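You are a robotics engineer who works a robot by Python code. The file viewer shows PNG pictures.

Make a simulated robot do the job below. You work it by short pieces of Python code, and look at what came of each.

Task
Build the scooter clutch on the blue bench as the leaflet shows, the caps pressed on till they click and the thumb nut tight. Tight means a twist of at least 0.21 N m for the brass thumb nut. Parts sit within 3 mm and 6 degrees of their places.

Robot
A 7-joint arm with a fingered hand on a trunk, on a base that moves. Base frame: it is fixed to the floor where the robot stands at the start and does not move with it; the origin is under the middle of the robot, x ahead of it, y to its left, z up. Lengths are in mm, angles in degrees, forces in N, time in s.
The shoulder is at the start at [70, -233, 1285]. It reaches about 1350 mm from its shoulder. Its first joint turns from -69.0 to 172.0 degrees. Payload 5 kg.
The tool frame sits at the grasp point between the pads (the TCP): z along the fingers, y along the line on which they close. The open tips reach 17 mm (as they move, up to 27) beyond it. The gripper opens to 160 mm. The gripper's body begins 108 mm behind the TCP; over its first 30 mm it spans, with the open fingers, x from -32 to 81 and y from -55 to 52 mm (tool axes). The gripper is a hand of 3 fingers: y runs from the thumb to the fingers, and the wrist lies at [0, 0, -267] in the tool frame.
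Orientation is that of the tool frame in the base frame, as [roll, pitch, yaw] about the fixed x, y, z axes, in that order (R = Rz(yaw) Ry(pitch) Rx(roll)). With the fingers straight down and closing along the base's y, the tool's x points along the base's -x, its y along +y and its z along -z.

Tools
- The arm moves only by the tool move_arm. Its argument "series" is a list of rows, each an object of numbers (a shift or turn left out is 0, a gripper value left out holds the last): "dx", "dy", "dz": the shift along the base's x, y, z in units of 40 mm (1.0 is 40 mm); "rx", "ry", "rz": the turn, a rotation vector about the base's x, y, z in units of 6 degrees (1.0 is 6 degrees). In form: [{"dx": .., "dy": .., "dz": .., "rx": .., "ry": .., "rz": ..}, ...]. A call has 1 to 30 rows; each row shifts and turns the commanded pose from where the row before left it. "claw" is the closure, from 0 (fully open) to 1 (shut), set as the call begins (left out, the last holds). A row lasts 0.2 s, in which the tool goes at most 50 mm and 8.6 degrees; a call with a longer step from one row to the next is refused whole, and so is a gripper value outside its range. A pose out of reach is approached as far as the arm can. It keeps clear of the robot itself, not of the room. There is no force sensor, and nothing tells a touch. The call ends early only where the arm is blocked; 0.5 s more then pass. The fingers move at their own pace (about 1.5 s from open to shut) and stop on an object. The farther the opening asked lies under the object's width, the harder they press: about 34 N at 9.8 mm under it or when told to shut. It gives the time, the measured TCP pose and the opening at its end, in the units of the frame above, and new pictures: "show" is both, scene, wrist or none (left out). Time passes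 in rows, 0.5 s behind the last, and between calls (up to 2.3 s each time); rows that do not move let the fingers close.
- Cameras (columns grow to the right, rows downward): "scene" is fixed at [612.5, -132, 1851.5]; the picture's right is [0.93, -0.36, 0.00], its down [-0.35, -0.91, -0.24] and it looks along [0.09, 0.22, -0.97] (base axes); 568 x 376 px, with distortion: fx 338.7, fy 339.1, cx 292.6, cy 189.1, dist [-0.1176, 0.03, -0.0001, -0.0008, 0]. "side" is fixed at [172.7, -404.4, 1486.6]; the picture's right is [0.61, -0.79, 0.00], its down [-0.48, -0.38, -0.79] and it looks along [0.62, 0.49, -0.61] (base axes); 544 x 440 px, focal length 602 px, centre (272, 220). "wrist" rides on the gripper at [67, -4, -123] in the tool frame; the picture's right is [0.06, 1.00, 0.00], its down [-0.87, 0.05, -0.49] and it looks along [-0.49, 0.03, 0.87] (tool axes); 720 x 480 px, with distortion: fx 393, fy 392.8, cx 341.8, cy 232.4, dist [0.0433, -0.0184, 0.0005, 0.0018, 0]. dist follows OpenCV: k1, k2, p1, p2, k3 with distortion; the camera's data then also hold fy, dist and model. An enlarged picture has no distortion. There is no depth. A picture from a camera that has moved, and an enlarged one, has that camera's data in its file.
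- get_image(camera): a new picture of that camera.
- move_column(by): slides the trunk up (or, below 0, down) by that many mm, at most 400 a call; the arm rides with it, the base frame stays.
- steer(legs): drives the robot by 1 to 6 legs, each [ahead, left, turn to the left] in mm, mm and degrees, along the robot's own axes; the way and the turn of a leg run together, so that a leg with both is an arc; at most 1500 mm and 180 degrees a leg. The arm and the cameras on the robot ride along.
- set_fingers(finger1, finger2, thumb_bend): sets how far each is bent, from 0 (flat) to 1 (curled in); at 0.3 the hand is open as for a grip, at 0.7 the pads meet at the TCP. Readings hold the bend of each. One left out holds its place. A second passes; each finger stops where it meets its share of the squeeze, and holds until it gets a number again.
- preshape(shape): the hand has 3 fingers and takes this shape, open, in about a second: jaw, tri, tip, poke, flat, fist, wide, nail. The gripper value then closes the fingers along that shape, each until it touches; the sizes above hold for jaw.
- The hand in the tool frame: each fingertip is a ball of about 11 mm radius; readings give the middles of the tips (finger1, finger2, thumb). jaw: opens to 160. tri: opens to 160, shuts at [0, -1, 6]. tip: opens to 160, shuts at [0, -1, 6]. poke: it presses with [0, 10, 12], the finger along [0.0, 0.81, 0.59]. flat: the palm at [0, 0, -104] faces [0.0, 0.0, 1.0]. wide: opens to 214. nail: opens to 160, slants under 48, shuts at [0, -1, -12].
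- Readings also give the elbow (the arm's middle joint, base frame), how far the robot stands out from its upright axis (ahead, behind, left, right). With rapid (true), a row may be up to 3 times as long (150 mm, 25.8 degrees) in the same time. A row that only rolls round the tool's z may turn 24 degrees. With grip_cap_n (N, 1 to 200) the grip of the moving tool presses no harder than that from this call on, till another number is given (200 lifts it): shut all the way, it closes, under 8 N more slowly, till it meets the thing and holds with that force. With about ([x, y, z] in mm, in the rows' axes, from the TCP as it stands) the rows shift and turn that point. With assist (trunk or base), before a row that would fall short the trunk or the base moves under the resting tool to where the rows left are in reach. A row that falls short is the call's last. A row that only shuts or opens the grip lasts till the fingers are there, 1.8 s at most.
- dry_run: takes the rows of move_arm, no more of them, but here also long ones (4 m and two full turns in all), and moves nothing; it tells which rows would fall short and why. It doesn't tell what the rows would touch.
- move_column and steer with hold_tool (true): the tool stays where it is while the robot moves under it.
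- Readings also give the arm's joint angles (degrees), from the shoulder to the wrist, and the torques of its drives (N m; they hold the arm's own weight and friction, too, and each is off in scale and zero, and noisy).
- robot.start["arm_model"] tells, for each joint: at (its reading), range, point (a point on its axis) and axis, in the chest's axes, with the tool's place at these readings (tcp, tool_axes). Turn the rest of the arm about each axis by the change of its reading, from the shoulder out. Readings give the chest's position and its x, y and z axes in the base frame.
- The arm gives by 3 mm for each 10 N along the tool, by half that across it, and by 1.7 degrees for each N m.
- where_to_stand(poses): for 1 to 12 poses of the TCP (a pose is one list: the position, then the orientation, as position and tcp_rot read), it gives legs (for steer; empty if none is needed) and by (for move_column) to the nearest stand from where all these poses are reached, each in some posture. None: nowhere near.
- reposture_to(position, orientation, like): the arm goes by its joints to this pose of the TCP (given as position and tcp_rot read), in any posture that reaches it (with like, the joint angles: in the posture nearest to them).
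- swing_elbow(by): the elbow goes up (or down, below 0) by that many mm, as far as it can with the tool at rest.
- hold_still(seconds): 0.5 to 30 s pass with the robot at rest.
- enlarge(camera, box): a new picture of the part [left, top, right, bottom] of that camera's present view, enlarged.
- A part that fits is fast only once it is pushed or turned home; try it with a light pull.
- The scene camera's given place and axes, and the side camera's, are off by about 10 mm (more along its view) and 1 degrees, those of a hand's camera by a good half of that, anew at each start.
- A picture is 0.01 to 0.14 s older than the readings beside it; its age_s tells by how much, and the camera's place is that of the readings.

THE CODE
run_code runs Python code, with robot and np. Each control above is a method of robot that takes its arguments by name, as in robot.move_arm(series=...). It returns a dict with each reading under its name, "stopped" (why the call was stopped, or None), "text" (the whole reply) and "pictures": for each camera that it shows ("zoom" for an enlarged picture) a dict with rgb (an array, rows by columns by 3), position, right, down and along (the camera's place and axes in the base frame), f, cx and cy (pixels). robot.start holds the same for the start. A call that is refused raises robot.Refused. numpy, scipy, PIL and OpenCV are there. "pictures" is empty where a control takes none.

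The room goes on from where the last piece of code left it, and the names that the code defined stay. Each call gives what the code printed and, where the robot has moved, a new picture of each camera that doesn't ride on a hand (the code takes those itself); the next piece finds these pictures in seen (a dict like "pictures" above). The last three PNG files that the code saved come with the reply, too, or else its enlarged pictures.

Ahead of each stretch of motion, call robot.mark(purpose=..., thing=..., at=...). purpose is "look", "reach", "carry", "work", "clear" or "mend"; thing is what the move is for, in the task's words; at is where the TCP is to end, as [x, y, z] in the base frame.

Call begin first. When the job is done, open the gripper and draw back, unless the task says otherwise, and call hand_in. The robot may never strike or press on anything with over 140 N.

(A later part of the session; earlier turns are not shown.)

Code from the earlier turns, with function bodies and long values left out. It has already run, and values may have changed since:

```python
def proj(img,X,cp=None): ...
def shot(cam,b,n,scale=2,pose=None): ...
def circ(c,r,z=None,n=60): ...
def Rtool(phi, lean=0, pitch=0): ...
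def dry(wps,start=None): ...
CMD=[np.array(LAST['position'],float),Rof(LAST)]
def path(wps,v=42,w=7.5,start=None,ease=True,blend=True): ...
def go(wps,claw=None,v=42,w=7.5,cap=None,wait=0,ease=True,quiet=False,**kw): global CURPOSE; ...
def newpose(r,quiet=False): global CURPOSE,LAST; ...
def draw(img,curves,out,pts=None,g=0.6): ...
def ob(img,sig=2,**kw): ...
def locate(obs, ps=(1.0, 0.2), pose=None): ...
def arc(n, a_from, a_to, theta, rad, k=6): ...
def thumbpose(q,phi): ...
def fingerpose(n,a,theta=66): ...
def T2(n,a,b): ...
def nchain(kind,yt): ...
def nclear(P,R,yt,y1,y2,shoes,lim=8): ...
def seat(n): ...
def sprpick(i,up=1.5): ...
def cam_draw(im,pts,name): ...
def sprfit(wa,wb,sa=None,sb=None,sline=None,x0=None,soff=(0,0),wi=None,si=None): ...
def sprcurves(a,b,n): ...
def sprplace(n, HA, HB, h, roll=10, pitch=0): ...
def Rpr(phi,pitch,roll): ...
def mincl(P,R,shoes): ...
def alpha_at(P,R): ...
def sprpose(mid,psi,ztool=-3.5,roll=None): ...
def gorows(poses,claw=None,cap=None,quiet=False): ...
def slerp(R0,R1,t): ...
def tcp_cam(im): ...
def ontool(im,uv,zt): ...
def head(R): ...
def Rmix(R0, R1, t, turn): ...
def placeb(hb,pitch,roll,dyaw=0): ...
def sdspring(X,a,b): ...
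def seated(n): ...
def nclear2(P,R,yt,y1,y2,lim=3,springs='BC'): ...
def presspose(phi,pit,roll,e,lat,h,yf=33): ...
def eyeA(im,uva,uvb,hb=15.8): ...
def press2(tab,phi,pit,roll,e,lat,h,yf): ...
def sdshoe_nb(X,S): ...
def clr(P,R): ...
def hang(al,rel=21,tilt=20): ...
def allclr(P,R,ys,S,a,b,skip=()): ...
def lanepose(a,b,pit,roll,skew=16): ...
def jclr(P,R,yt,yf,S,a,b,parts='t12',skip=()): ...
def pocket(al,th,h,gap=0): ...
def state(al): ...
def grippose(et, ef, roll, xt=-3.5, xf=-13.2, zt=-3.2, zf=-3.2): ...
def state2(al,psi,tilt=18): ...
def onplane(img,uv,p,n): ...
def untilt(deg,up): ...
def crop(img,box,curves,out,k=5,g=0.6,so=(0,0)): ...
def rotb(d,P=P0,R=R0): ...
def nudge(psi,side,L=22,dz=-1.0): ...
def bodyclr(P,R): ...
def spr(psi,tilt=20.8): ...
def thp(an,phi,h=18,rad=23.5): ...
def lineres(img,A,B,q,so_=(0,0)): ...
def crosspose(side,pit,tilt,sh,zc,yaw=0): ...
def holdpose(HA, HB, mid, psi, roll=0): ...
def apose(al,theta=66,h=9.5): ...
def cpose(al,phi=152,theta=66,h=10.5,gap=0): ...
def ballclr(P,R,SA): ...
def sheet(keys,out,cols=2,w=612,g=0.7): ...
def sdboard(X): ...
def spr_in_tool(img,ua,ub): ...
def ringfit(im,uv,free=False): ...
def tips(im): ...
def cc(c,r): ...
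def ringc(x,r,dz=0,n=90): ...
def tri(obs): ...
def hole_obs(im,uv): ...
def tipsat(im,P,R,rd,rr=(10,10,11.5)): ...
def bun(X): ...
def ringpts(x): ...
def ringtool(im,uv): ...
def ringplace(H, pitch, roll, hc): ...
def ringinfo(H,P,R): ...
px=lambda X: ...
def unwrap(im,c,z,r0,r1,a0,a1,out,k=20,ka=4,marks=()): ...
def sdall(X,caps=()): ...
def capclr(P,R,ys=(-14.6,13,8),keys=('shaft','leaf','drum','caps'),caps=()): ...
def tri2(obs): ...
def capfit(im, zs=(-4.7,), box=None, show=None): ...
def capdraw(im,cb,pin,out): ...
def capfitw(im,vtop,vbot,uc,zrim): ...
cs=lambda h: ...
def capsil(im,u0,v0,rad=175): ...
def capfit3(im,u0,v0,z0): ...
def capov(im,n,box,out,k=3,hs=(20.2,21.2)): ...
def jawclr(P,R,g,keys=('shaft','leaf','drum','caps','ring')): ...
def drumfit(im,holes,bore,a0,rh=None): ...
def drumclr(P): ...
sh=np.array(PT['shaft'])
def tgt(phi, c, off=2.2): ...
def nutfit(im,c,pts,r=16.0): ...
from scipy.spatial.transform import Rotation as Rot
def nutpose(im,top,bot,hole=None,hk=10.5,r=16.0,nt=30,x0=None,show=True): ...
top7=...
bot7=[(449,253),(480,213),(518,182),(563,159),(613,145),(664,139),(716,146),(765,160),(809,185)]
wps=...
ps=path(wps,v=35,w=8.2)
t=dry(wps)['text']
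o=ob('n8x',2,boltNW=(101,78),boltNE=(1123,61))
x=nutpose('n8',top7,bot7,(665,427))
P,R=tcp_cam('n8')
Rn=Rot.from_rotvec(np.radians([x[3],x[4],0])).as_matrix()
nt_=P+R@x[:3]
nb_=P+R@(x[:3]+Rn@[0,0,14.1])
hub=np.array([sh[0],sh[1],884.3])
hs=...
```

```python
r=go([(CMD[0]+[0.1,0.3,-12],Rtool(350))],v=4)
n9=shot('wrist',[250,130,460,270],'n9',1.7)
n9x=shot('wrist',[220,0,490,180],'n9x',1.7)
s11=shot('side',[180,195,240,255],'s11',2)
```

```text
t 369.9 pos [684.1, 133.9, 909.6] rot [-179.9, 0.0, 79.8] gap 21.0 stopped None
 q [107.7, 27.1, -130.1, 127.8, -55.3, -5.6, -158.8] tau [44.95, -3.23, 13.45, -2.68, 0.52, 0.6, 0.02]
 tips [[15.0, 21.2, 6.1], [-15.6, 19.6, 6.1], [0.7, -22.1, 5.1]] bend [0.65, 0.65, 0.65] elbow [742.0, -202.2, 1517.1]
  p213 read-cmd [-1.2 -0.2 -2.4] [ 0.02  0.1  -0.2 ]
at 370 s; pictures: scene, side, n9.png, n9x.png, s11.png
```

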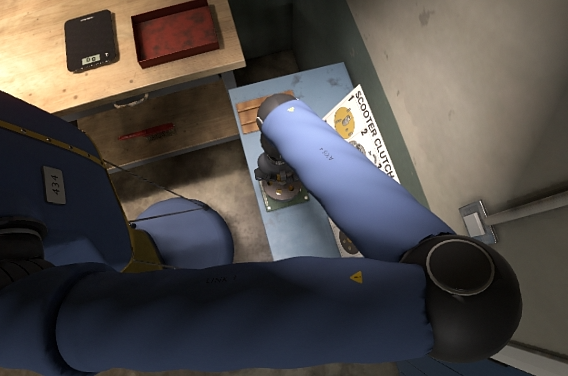

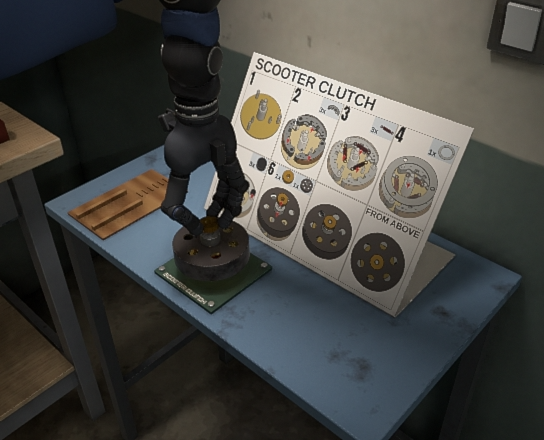

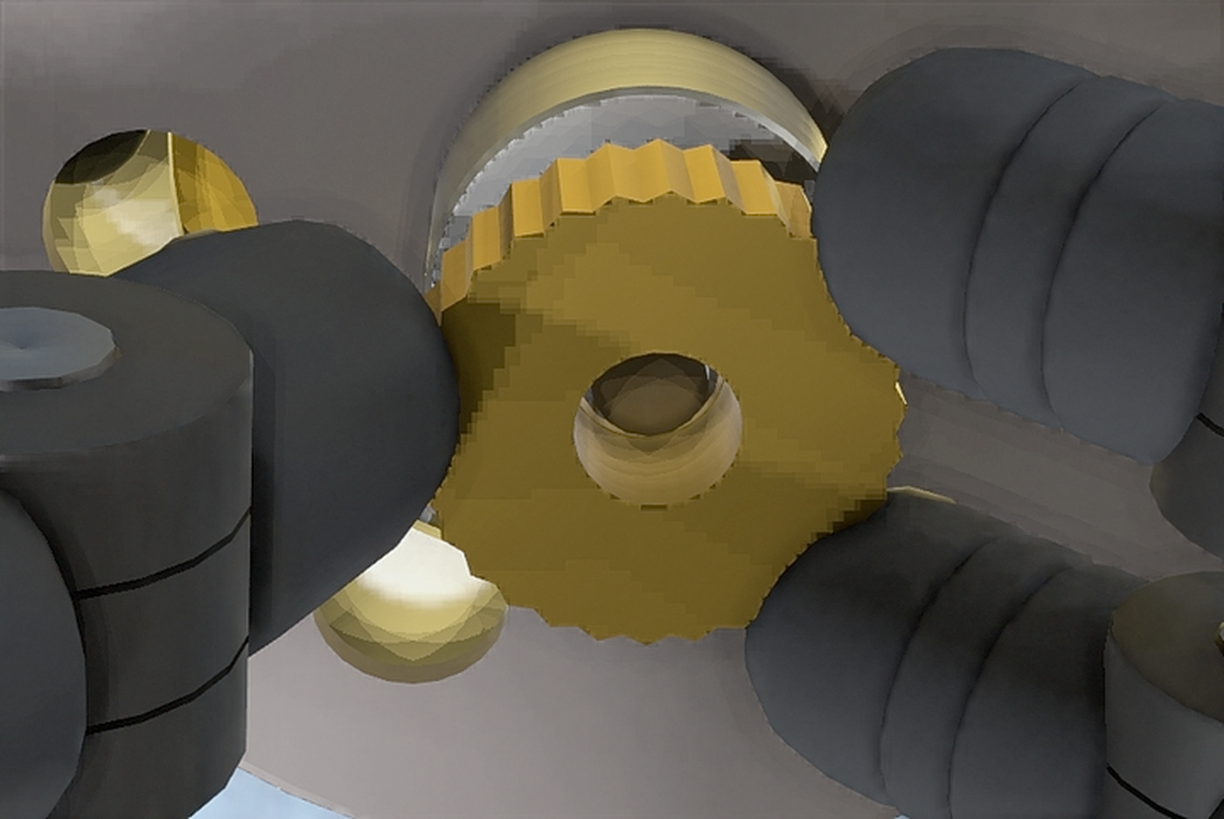

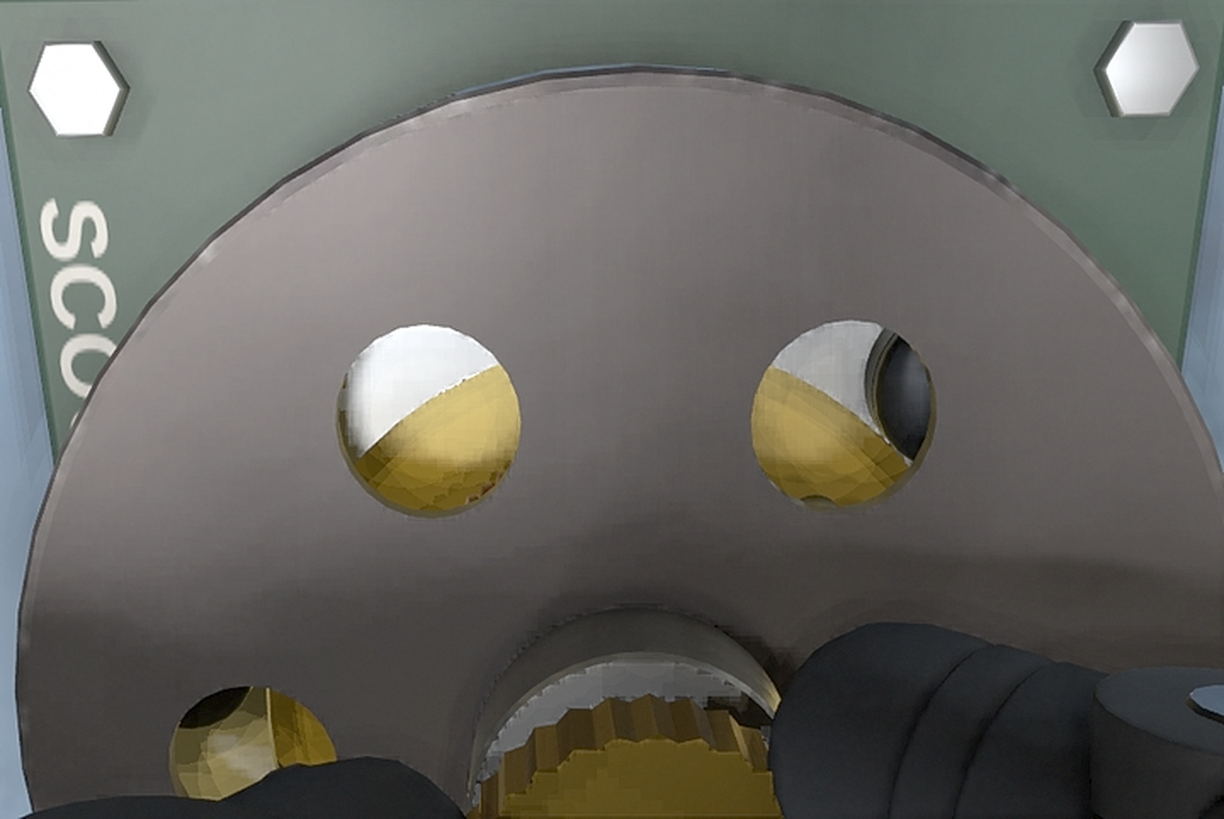

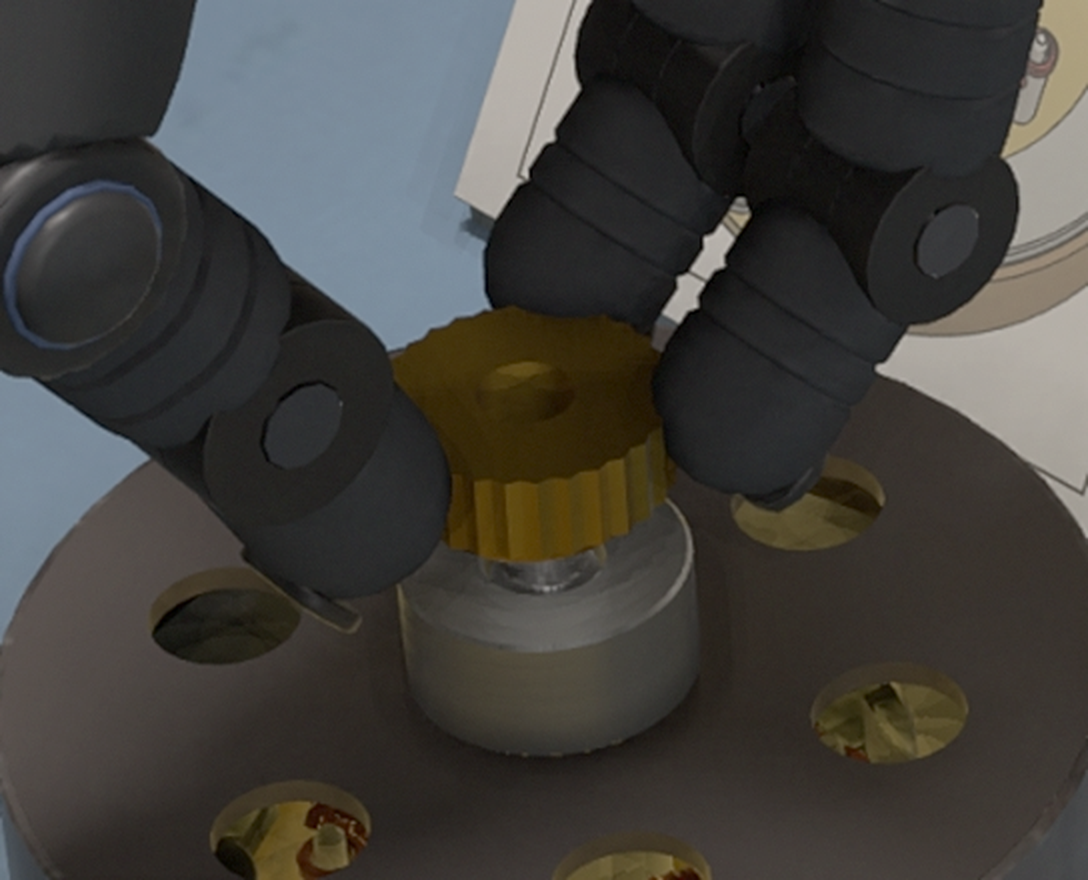

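```python
def nz(im,uv):  # height of the nut's top on the shaft axis from a side picture
    zs=np.arange(890,925,0.05)
    e=[np.linalg.norm(proj(im,np.array([sh[0],sh[1],z]))-np.array(uv)) for z in zs]
    i=int(np.argmin(e)); return round(zs[i],2),round(e[i],1)
print(nz('s10',(523,300)),nz('s11',(525,391)))
r=go([(CMD[0]+[0,0,-4.5],Rtool(350))],v=3)
n10=shot('wrist',[250,130,460,270],'n10',1.7)
s12=shot('side',[180,195,240,255],'s12',2)
```

```text
(np.float64(919.4), np.float64(2.9)) (np.float64(907.25), np.float64(3.8))
t 370.9 pos [685.1, 134.1, 907.3] rot [-179.9, 0.0, 79.8] gap 21.8 stopped None
 q [107.4, 27.1, -130.2, 127.6, -55.3, -5.9, -159.0] tau [41.78, -3.2, 11.39, -4.22, 0.18, 0.61, -0.02]
 tips [[15.0, 21.2, 6.1], [-15.6, 19.6, 6.1], [0.7, -22.1, 5.1]] bend [0.65, 0.65, 0.64] elbow [745.3, -203.7, 1515.3]
  p214 read-cmd [-0.2 -0.  -0.2] [ 0.02  0.1  -0.2 ]
at 371 s; pictures: scene, side, n10.png, s12.png
```

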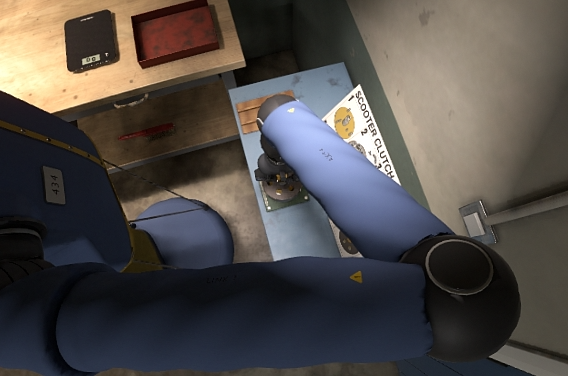

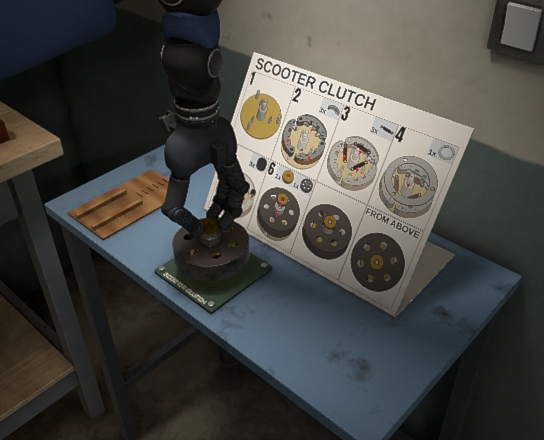

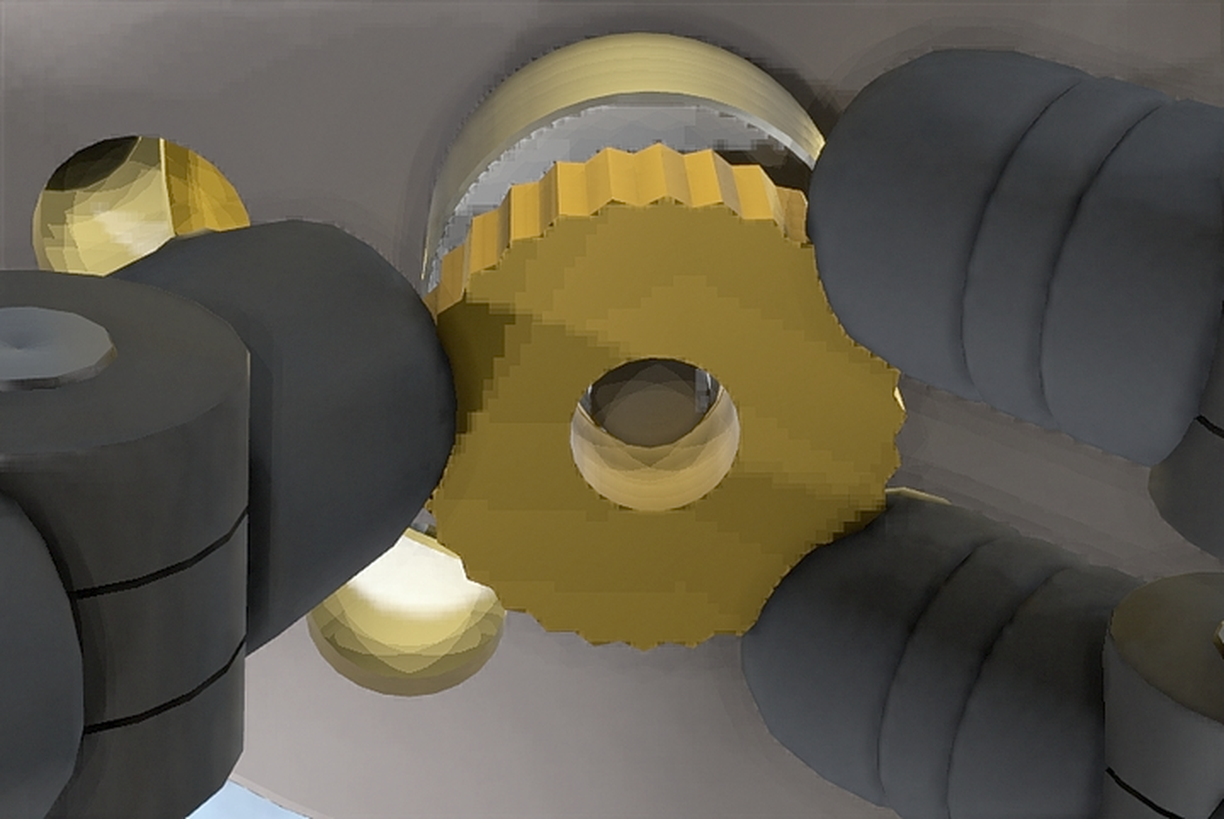

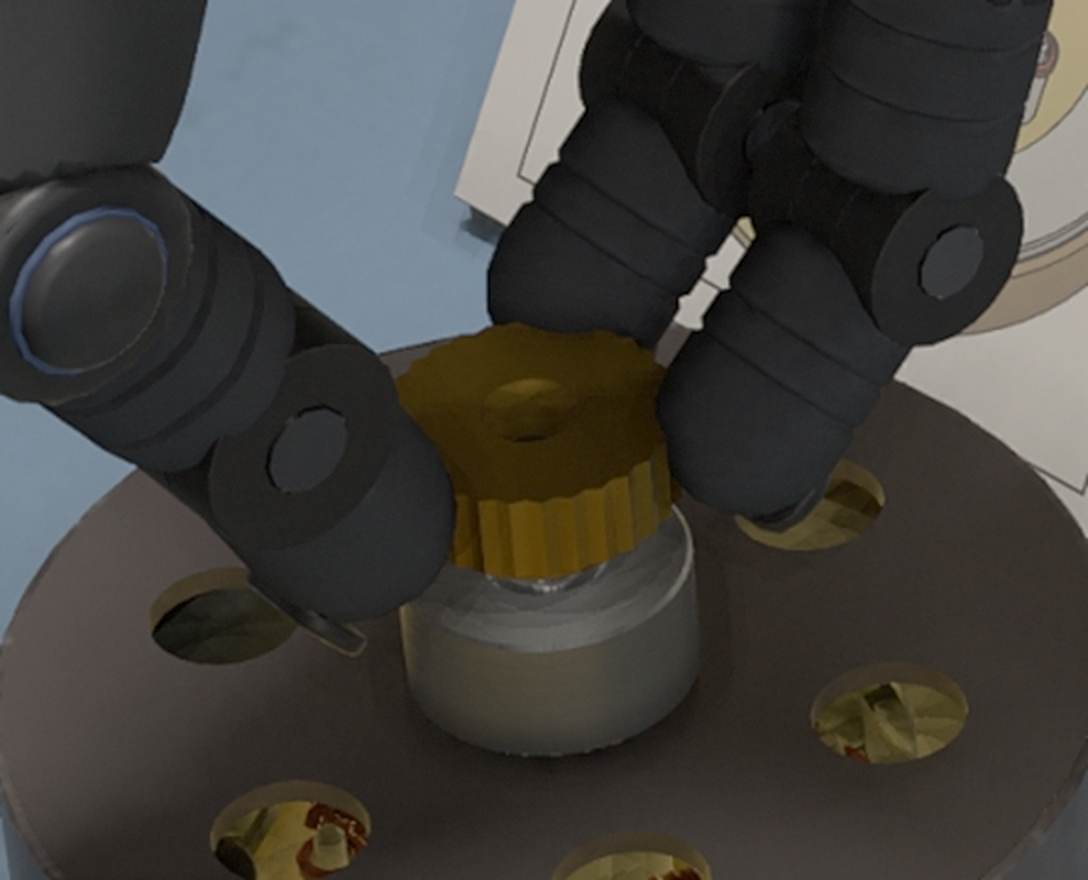

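```python
print(nz('s12',(530,409)))
robot.mark(purpose='work',thing='thumb nut',at=[687,136,903])
OFF=np.array([-0.3,2.6,0])
AX=CMD[0]+CMD[1]@OFF; print(AX)
PHI=350.
def screw(dphi,dz,step=8.4,claw=None,cap=None,z0=None):
    global PHI
    n=int(np.ceil(abs(dphi)/step)); z0=CMD[0][2] if z0 is None else z0
    poses=[]
    for i in range(1,n+1):
        ph=PHI+dphi*i/n; R=Rtool(ph); p=AX-R@OFF; p[2]=z0+dz*i/n; poses.append((p,R))
    PHI+=dphi
    return gorows(poses,claw=claw,cap=cap)
r=screw(-92,-0.8)
n11=shot('wrist',[250,130,460,270],'n11',1.7)
s13=shot('side',[180,195,240,255],'s13',2)
```

```text
(np.float64(904.75), np.float64(0.5))
[687.81 133.35 907.5 ]
t 373.5 pos [688.3, 138.4, 907.3] rot [180.0, 0.0, -11.9] gap 21.9 stopped None
 q [100.9, 30.8, -121.5, 126.7, -63.8, -7.4, -68.8] tau [42.43, -3.12, 13.7, -4.64, 0.72, -0.27, -0.03]
 tips [[15.0, 21.2, 6.1], [-15.6, 19.6, 6.1], [0.7, -22.1, 5.1]] bend [0.65, 0.65, 0.65] elbow [744.5, -236.4, 1461.6]
  p215 read-cmd [-0.34  2.57  0.6 ] [-0.   0.   0.1]
at 373 s; pictures: scene, side, n11.png, s13.png
```

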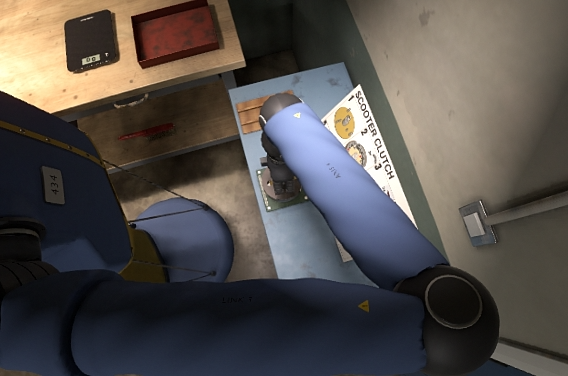

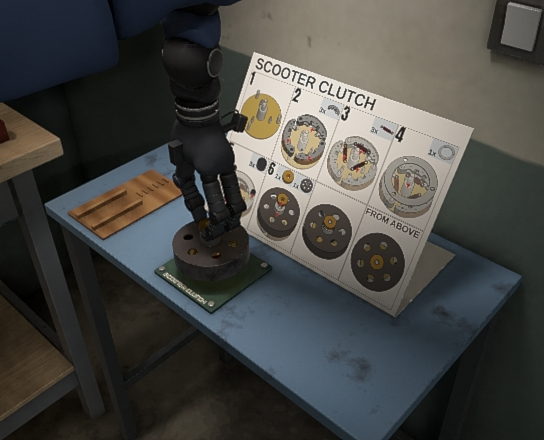

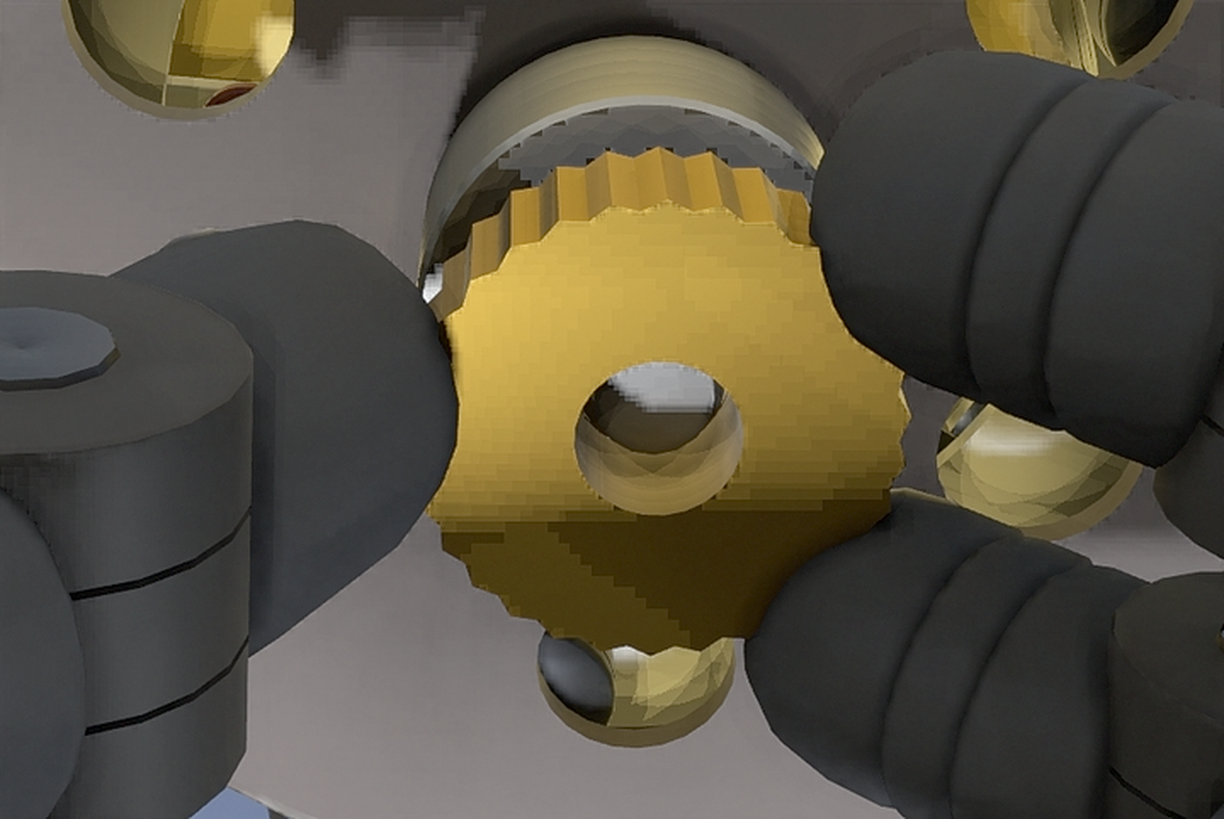

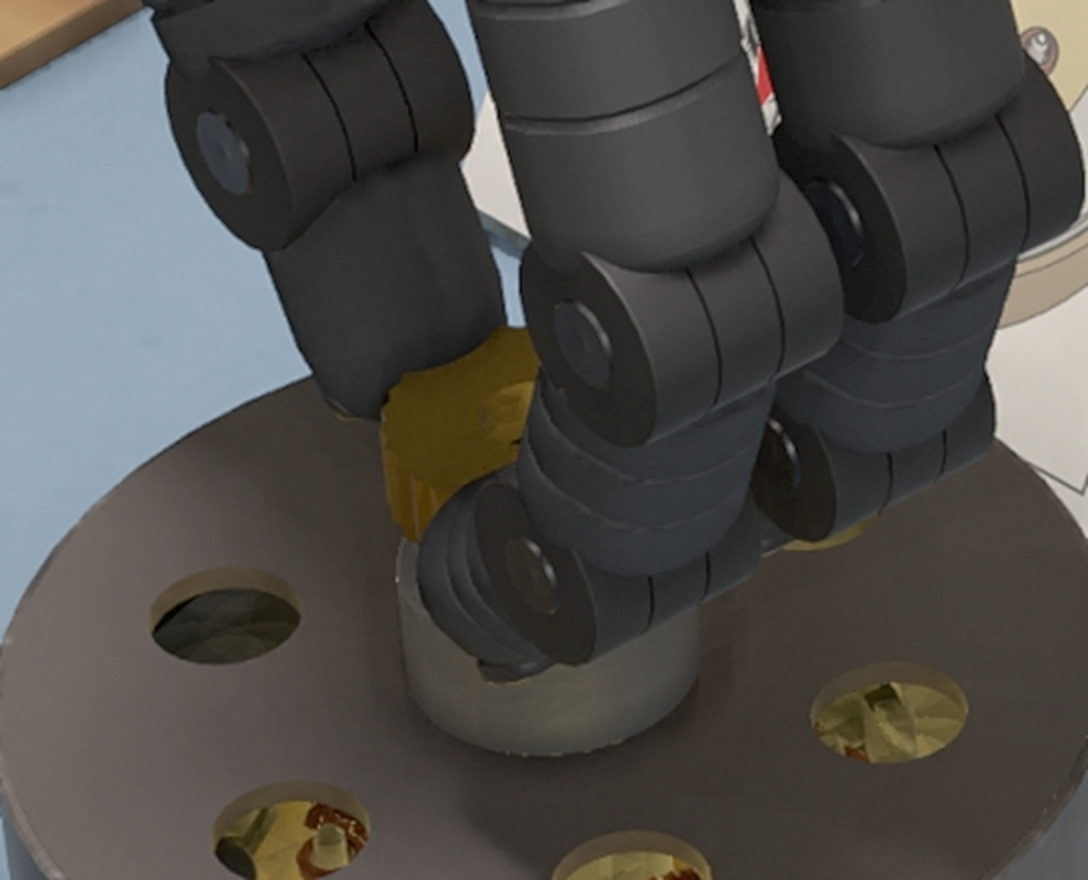

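```python
def roll(dphi,step=22,claw=None,cap=None,off=None,pre=0,ease=True):
    global PHI
    off=OFF if off is None else off
    n=int(np.ceil(abs(dphi)/step))
    w=np.ones(n)
    if ease and n>=4:
        w=np.r_[0.5,np.ones(n-1),0.5]
    w=w/w.sum()*dphi
    rows=[{}]*0+[{'rz':0.0}]*pre+[{'rz':float(a/6)} for a in w]
    ab=CMD[1]@off
    kw=dict(series=rows)
    if np.linalg.norm(ab)>0.05: kw['about']=[float(v) for v in ab]
    if claw is not None: kw['claw']=claw
    if cap is not None: kw['grip_cap_n']=cap
    r=robot.move_arm(**kw)
    PHI+=dphi
    R=Rtool(PHI); CMD[0]=CMD[0]+ab-R@off; CMD[1]=R
    newpose(r); return r
try:
    r=roll(-236)
    n12=shot('wrist',[250,130,460,270],'n12',1.7)
    s14=shot('side',[180,195,240,255],'s14',2)
    print(r["joints allow a turn about the tool's z of"])
except robot.Refused as e:
    print('refused',e)
```

```text
t 376.5 pos [685.5, 134.6, 906.7] rot [-180.0, -0.1, 111.9] gap 21.1 stopped None
 q [95.5, 33.7, -114.1, 127.0, -70.3, -8.9, 166.6] tau [42.76, -2.36, 13.62, -3.93, -0.12, 0.29, 0.1]
 tips [[15.0, 21.2, 6.1], [-15.6, 19.6, 6.1], [0.7, -22.1, 5.1]] bend [0.65, 0.65, 0.65] elbow [738.9, -257.7, 1416.2]
  p216 read-cmd [0.21 1.94 0.  ] [ 0.09  0.04 -0.1 ]
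[0.0, -340.0]
at 376 s; pictures: scene, side, n12.png, s14.png
```

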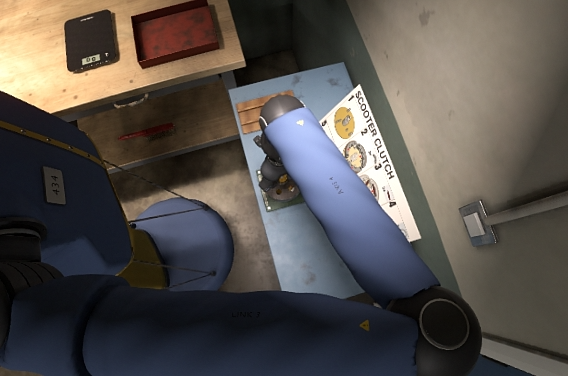

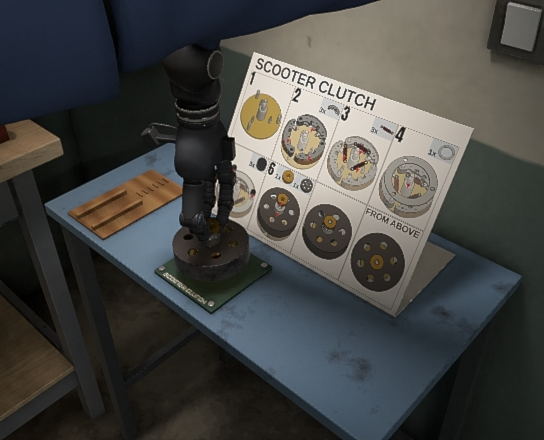

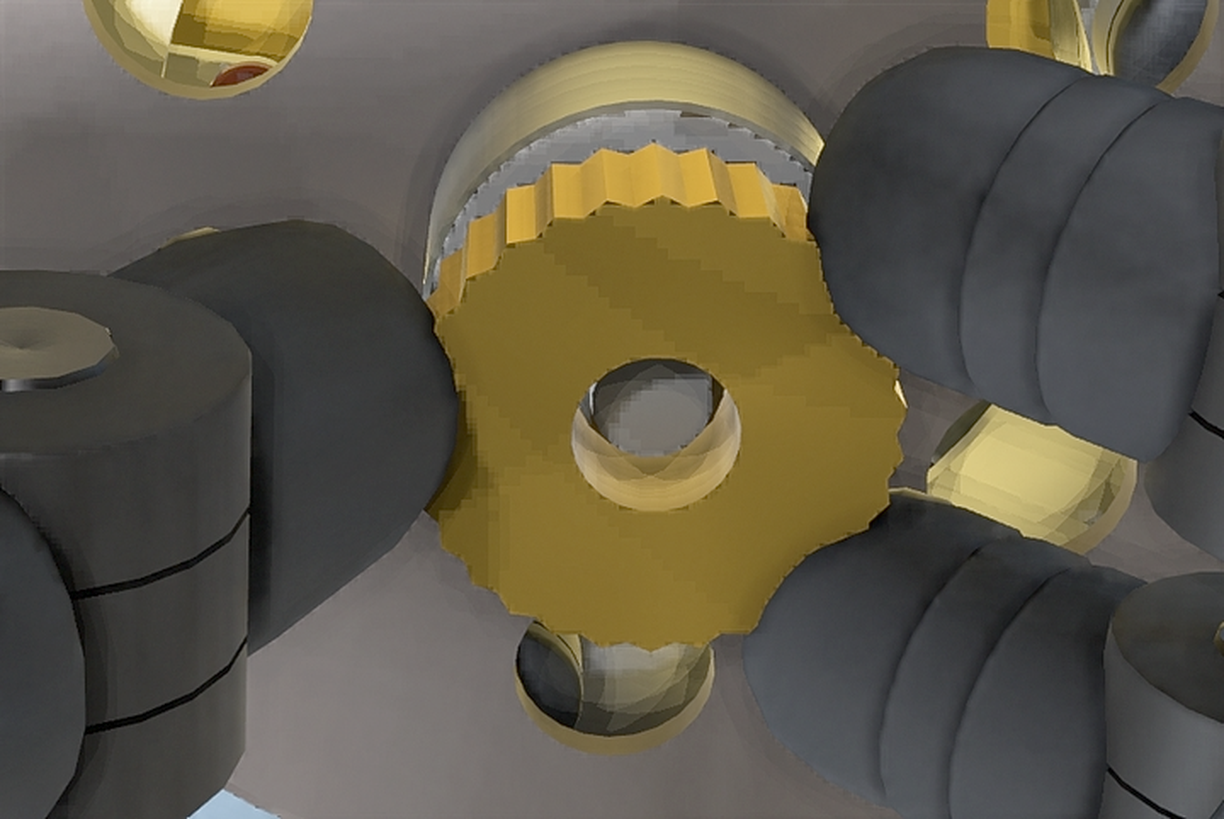

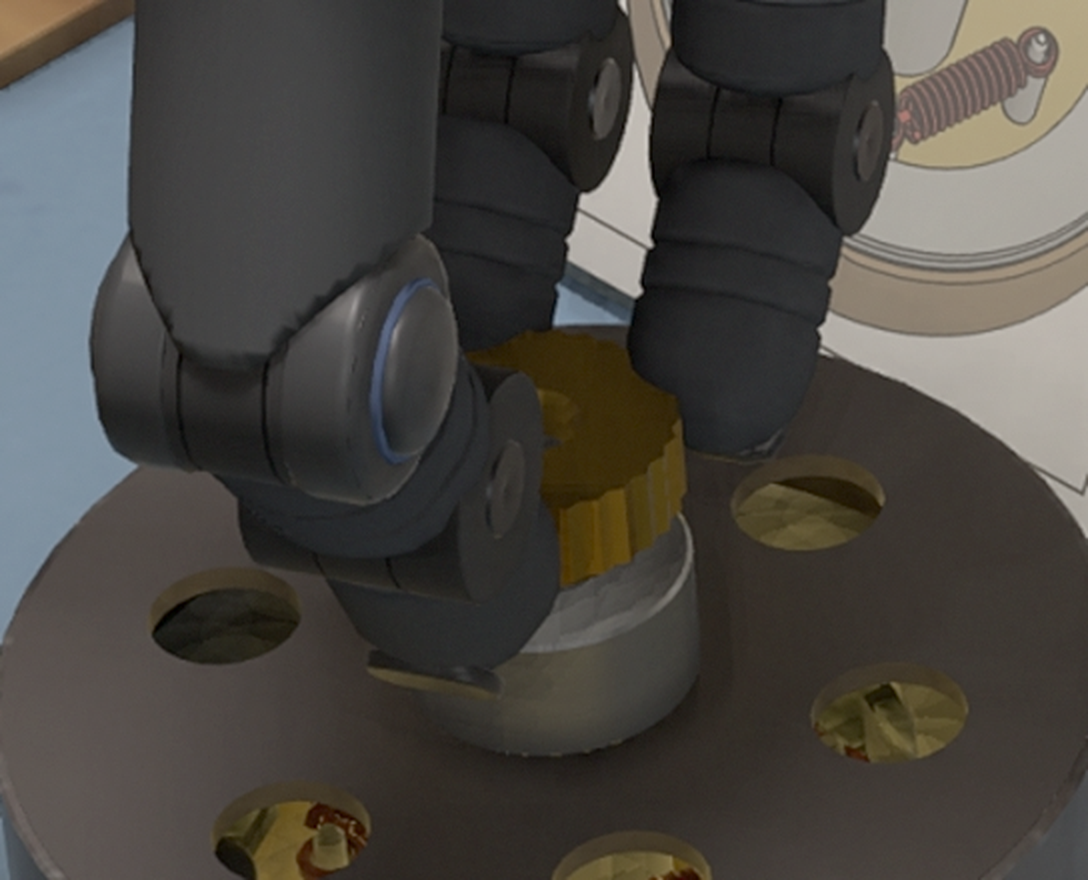

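```python
def stroke(dphi,dz=0,step=23,claw=None,cap=None,pre=1):
    global PHI
    s=np.sign(dphi); mid=abs(dphi)-16
    n=int(np.ceil(mid/step))
    rows=[{'rz':0.0}]*pre+[{'rz':float(s*8/6),'dz':float(dz/80)}]+[{'rz':float(s*mid/n/6)}]*n+[{'rz':float(s*8/6),'dz':float(dz/80)}]
    ab=CMD[1]@OFF
    kw=dict(series=rows,about=[float(v) for v in ab])
    if claw is not None: kw['claw']=claw
    if cap is not None: kw['grip_cap_n']=cap
    r=robot.move_arm(**kw)
    PHI+=dphi
    R=Rtool(PHI); CMD[0]=CMD[0]+ab-R@OFF+[0,0,dz]; CMD[1]=R
    newpose(r); return r
robot.mark(purpose='work',thing='thumb nut',at=[685,134,904])
r=stroke(+328,dz=-0.6,claw=1-42/160)
n13=shot('wrist',[250,130,460,270],'n13',1.7)
s15=shot('side',[180,195,240,255],'s15',2)
print(r["joints allow a turn about the tool's z of"])
```

```text
t 381.5 pos [683.7, 134.4, 904.8] rot [-179.9, 0.1, 80.3] gap 41.6 stopped None
 q [106.3, 27.6, -129.0, 127.5, -56.7, -6.4, -159.5] tau [45.3, -3.44, 13.57, -4.29, 0.01, 0.36, 0.02]
 tips [[15.5, 30.8, 7.7], [-15.2, 32.5, 5.9], [0.0, -32.4, 4.8]] bend [0.59, 0.59, 0.6] elbow [742.5, -211.1, 1505.1]
  p217 read-cmd [-1.6  0.3 -1.3] [-0.08  0.12  0.3 ]
[330.0, -10.0]
at 382 s; pictures: scene, side, n13.png, s15.png
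```

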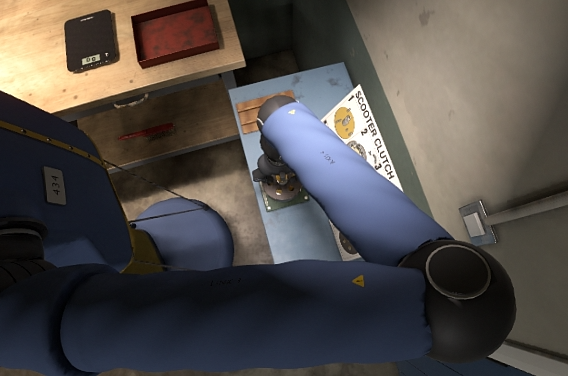

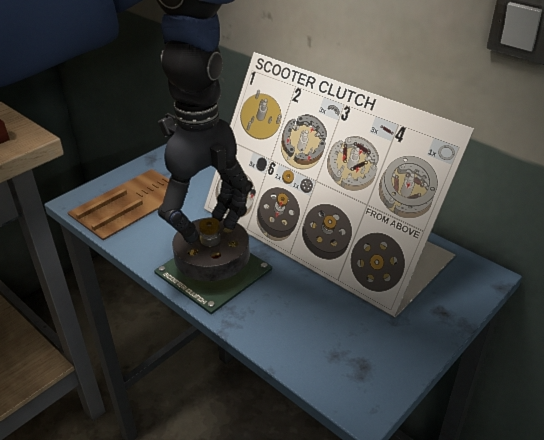

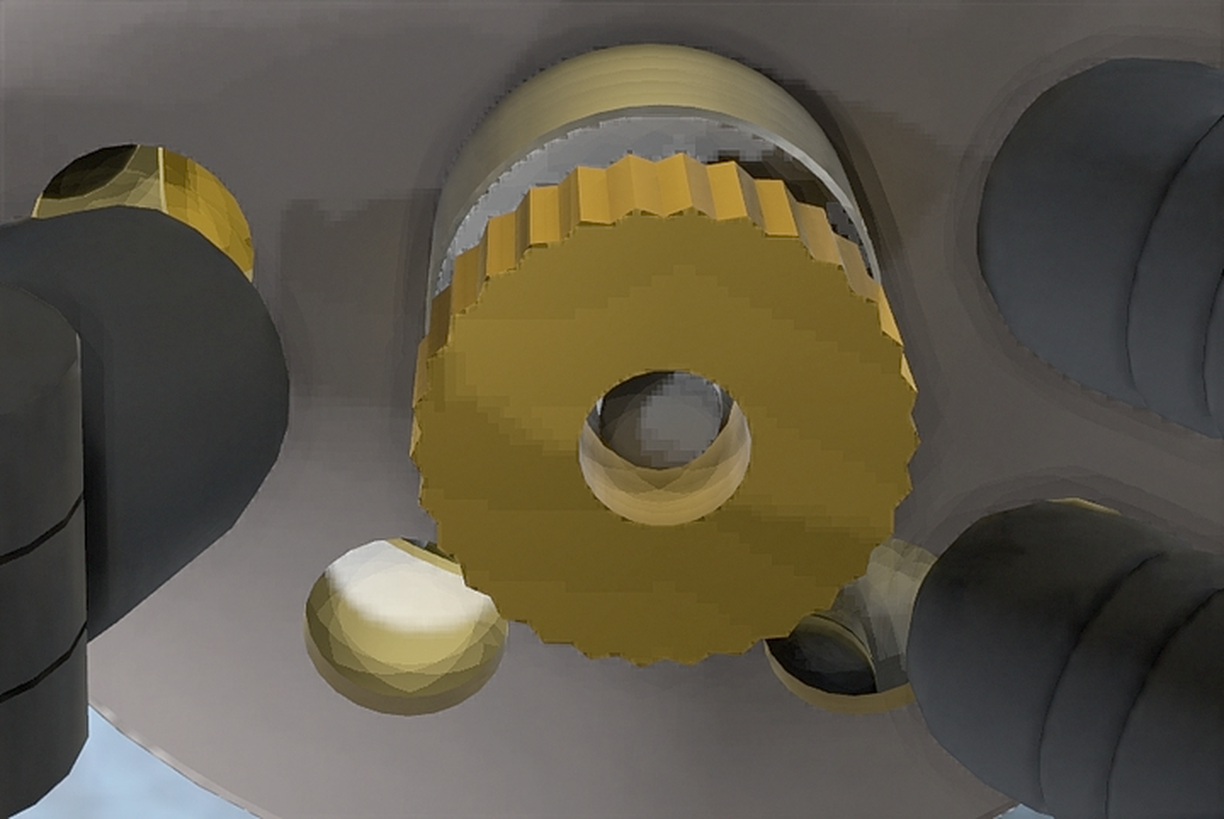

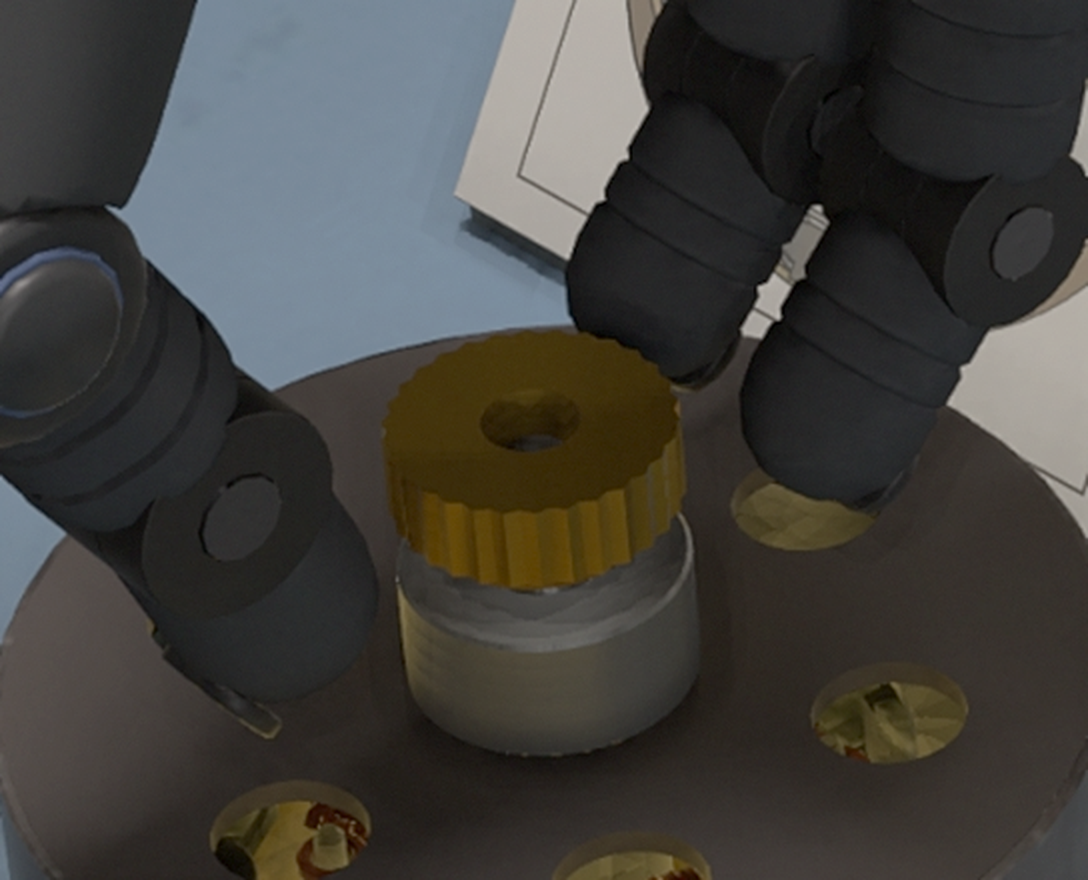

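```python
print(nz('s15',(531,420)))
r=stroke(-328,dz=-1.6,claw=1.0,cap=15)
n14=shot('wrist',[250,130,460,270],'n14',1.7)
s16=shot('side',[180,195,240,255],'s16',2)
```

```text
(np.float64(903.25), np.float64(0.6))
t 386.2 pos [684.2, 133.6, 901.4] rot [180.0, -0.3, 112.1] gap 21.0 stopped None
 q [93.3, 34.4, -111.6, 126.9, -72.5, -9.5, 166.1] tau [44.81, -0.05, 14.71, -3.93, -0.36, 0.01, 0.07]
 tips [[15.0, 21.3, 6.4], [-14.7, 22.1, 6.2], [0.1, -22.4, 5.0]] bend [0.65, 0.65, 0.65] elbow [737.2, -264.7, 1400.2]
  p218 read-cmd [-1.09  0.94 -3.1 ] [0.28 0.11 0.1 ]
at 386 s; pictures: scene, side, n14.png, s16.png
```

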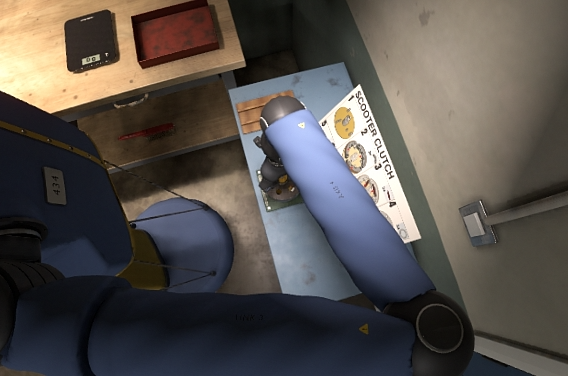

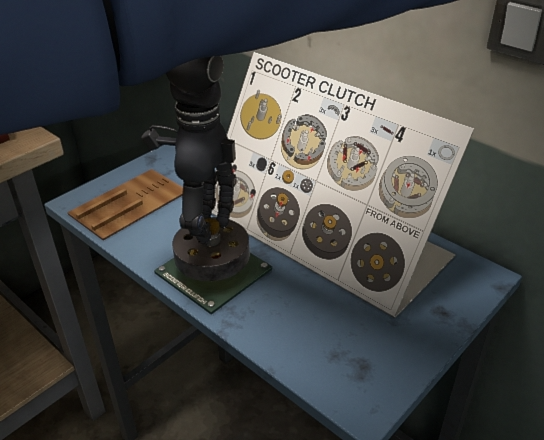

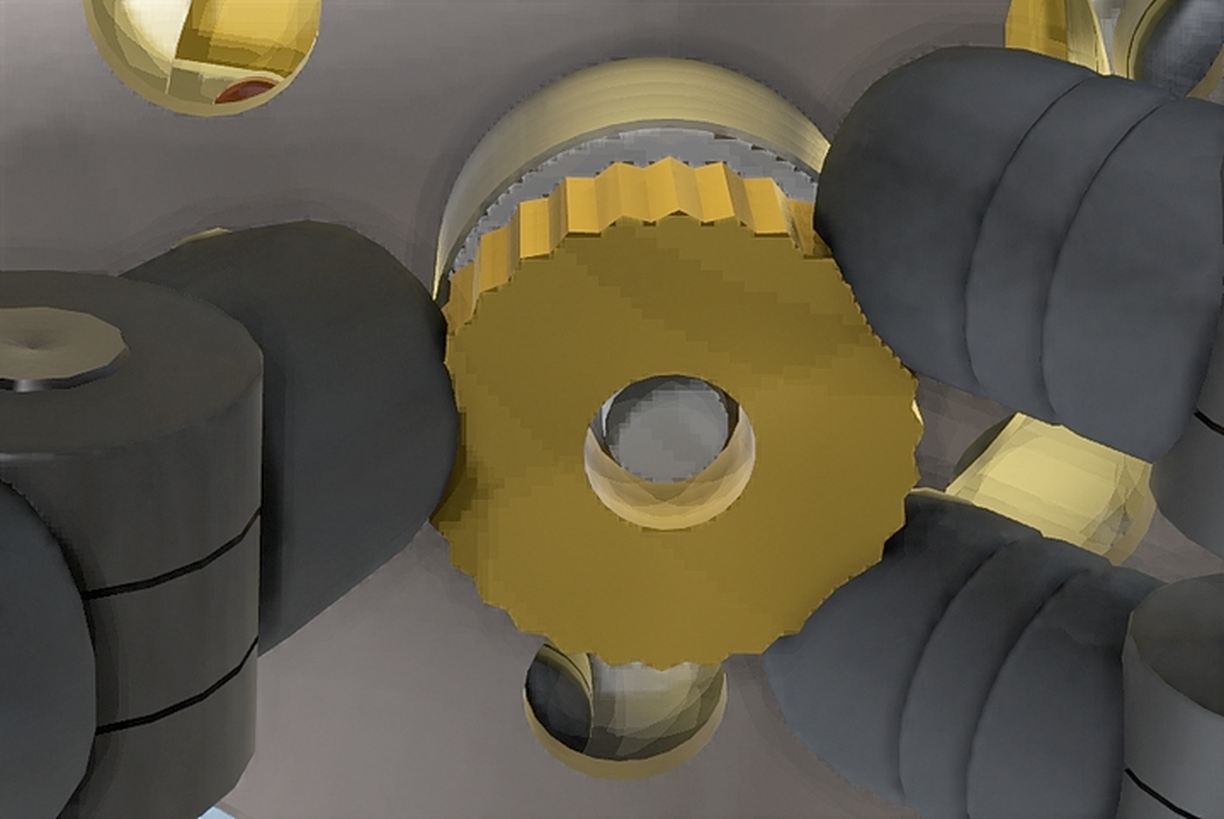

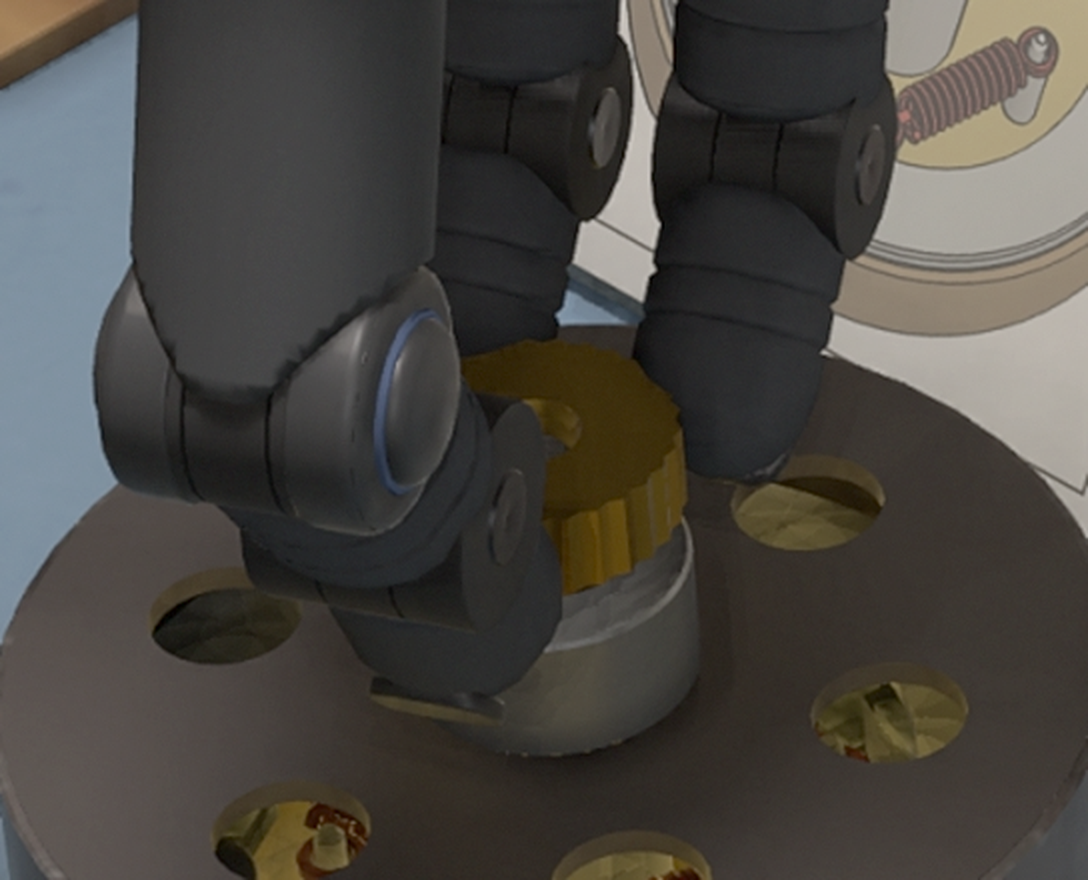

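```python
r=stroke(+328,dz=0,claw=1-42/160)
s17=shot('side',[180,195,240,255],'s17',2)
r=stroke(-328,dz=-1.4,claw=1.0,cap=15)
n15=shot('wrist',[250,130,460,270],'n15',1.7)
s18=shot('side',[180,195,240,255],'s18',2)
```

```text
t 391.1 pos [684.2, 135.9, 901.5] rot [-179.8, 0.1, 80.2] gap 41.1 stopped None
 q [105.7, 28.1, -128.1, 127.4, -57.5, -6.4, -159.7] tau [45.81, -3.05, 13.35, -3.47, 0.05, 0.37, 0.01]
 tips [[15.0, 32.4, 7.6], [-15.9, 30.5, 5.8], [0.1, -33.1, 5.0]] bend [0.59, 0.6, 0.6] elbow [743.2, -216.4, 1497.0]
  p219 read-cmd [-1.1  1.8 -3. ] [-0.06  0.21  0.2 ]
t 396.0 pos [684.6, 134.0, 900.4] rot [-179.8, -0.1, 111.8] gap 22.4 stopped None
 q [92.9, 34.4, -111.7, 126.6, -72.4, -9.9, 166.2] tau [45.04, -0.2, 15.74, -1.66, -0.12, 0.61, 0.03]
 tips [[15.6, 21.2, 5.8], [-15.5, 21.4, 6.5], [-0.1, -22.1, 4.2]] bend [0.65, 0.65, 0.65] elbow [735.0, -265.7, 1395.1]
  p220 read-cmd [-0.69  1.34 -2.7 ] [ 0.02  0.22 -0.2 ]
at 396 s; pictures: scene, side, s17.png, n15.png, s18.png
```

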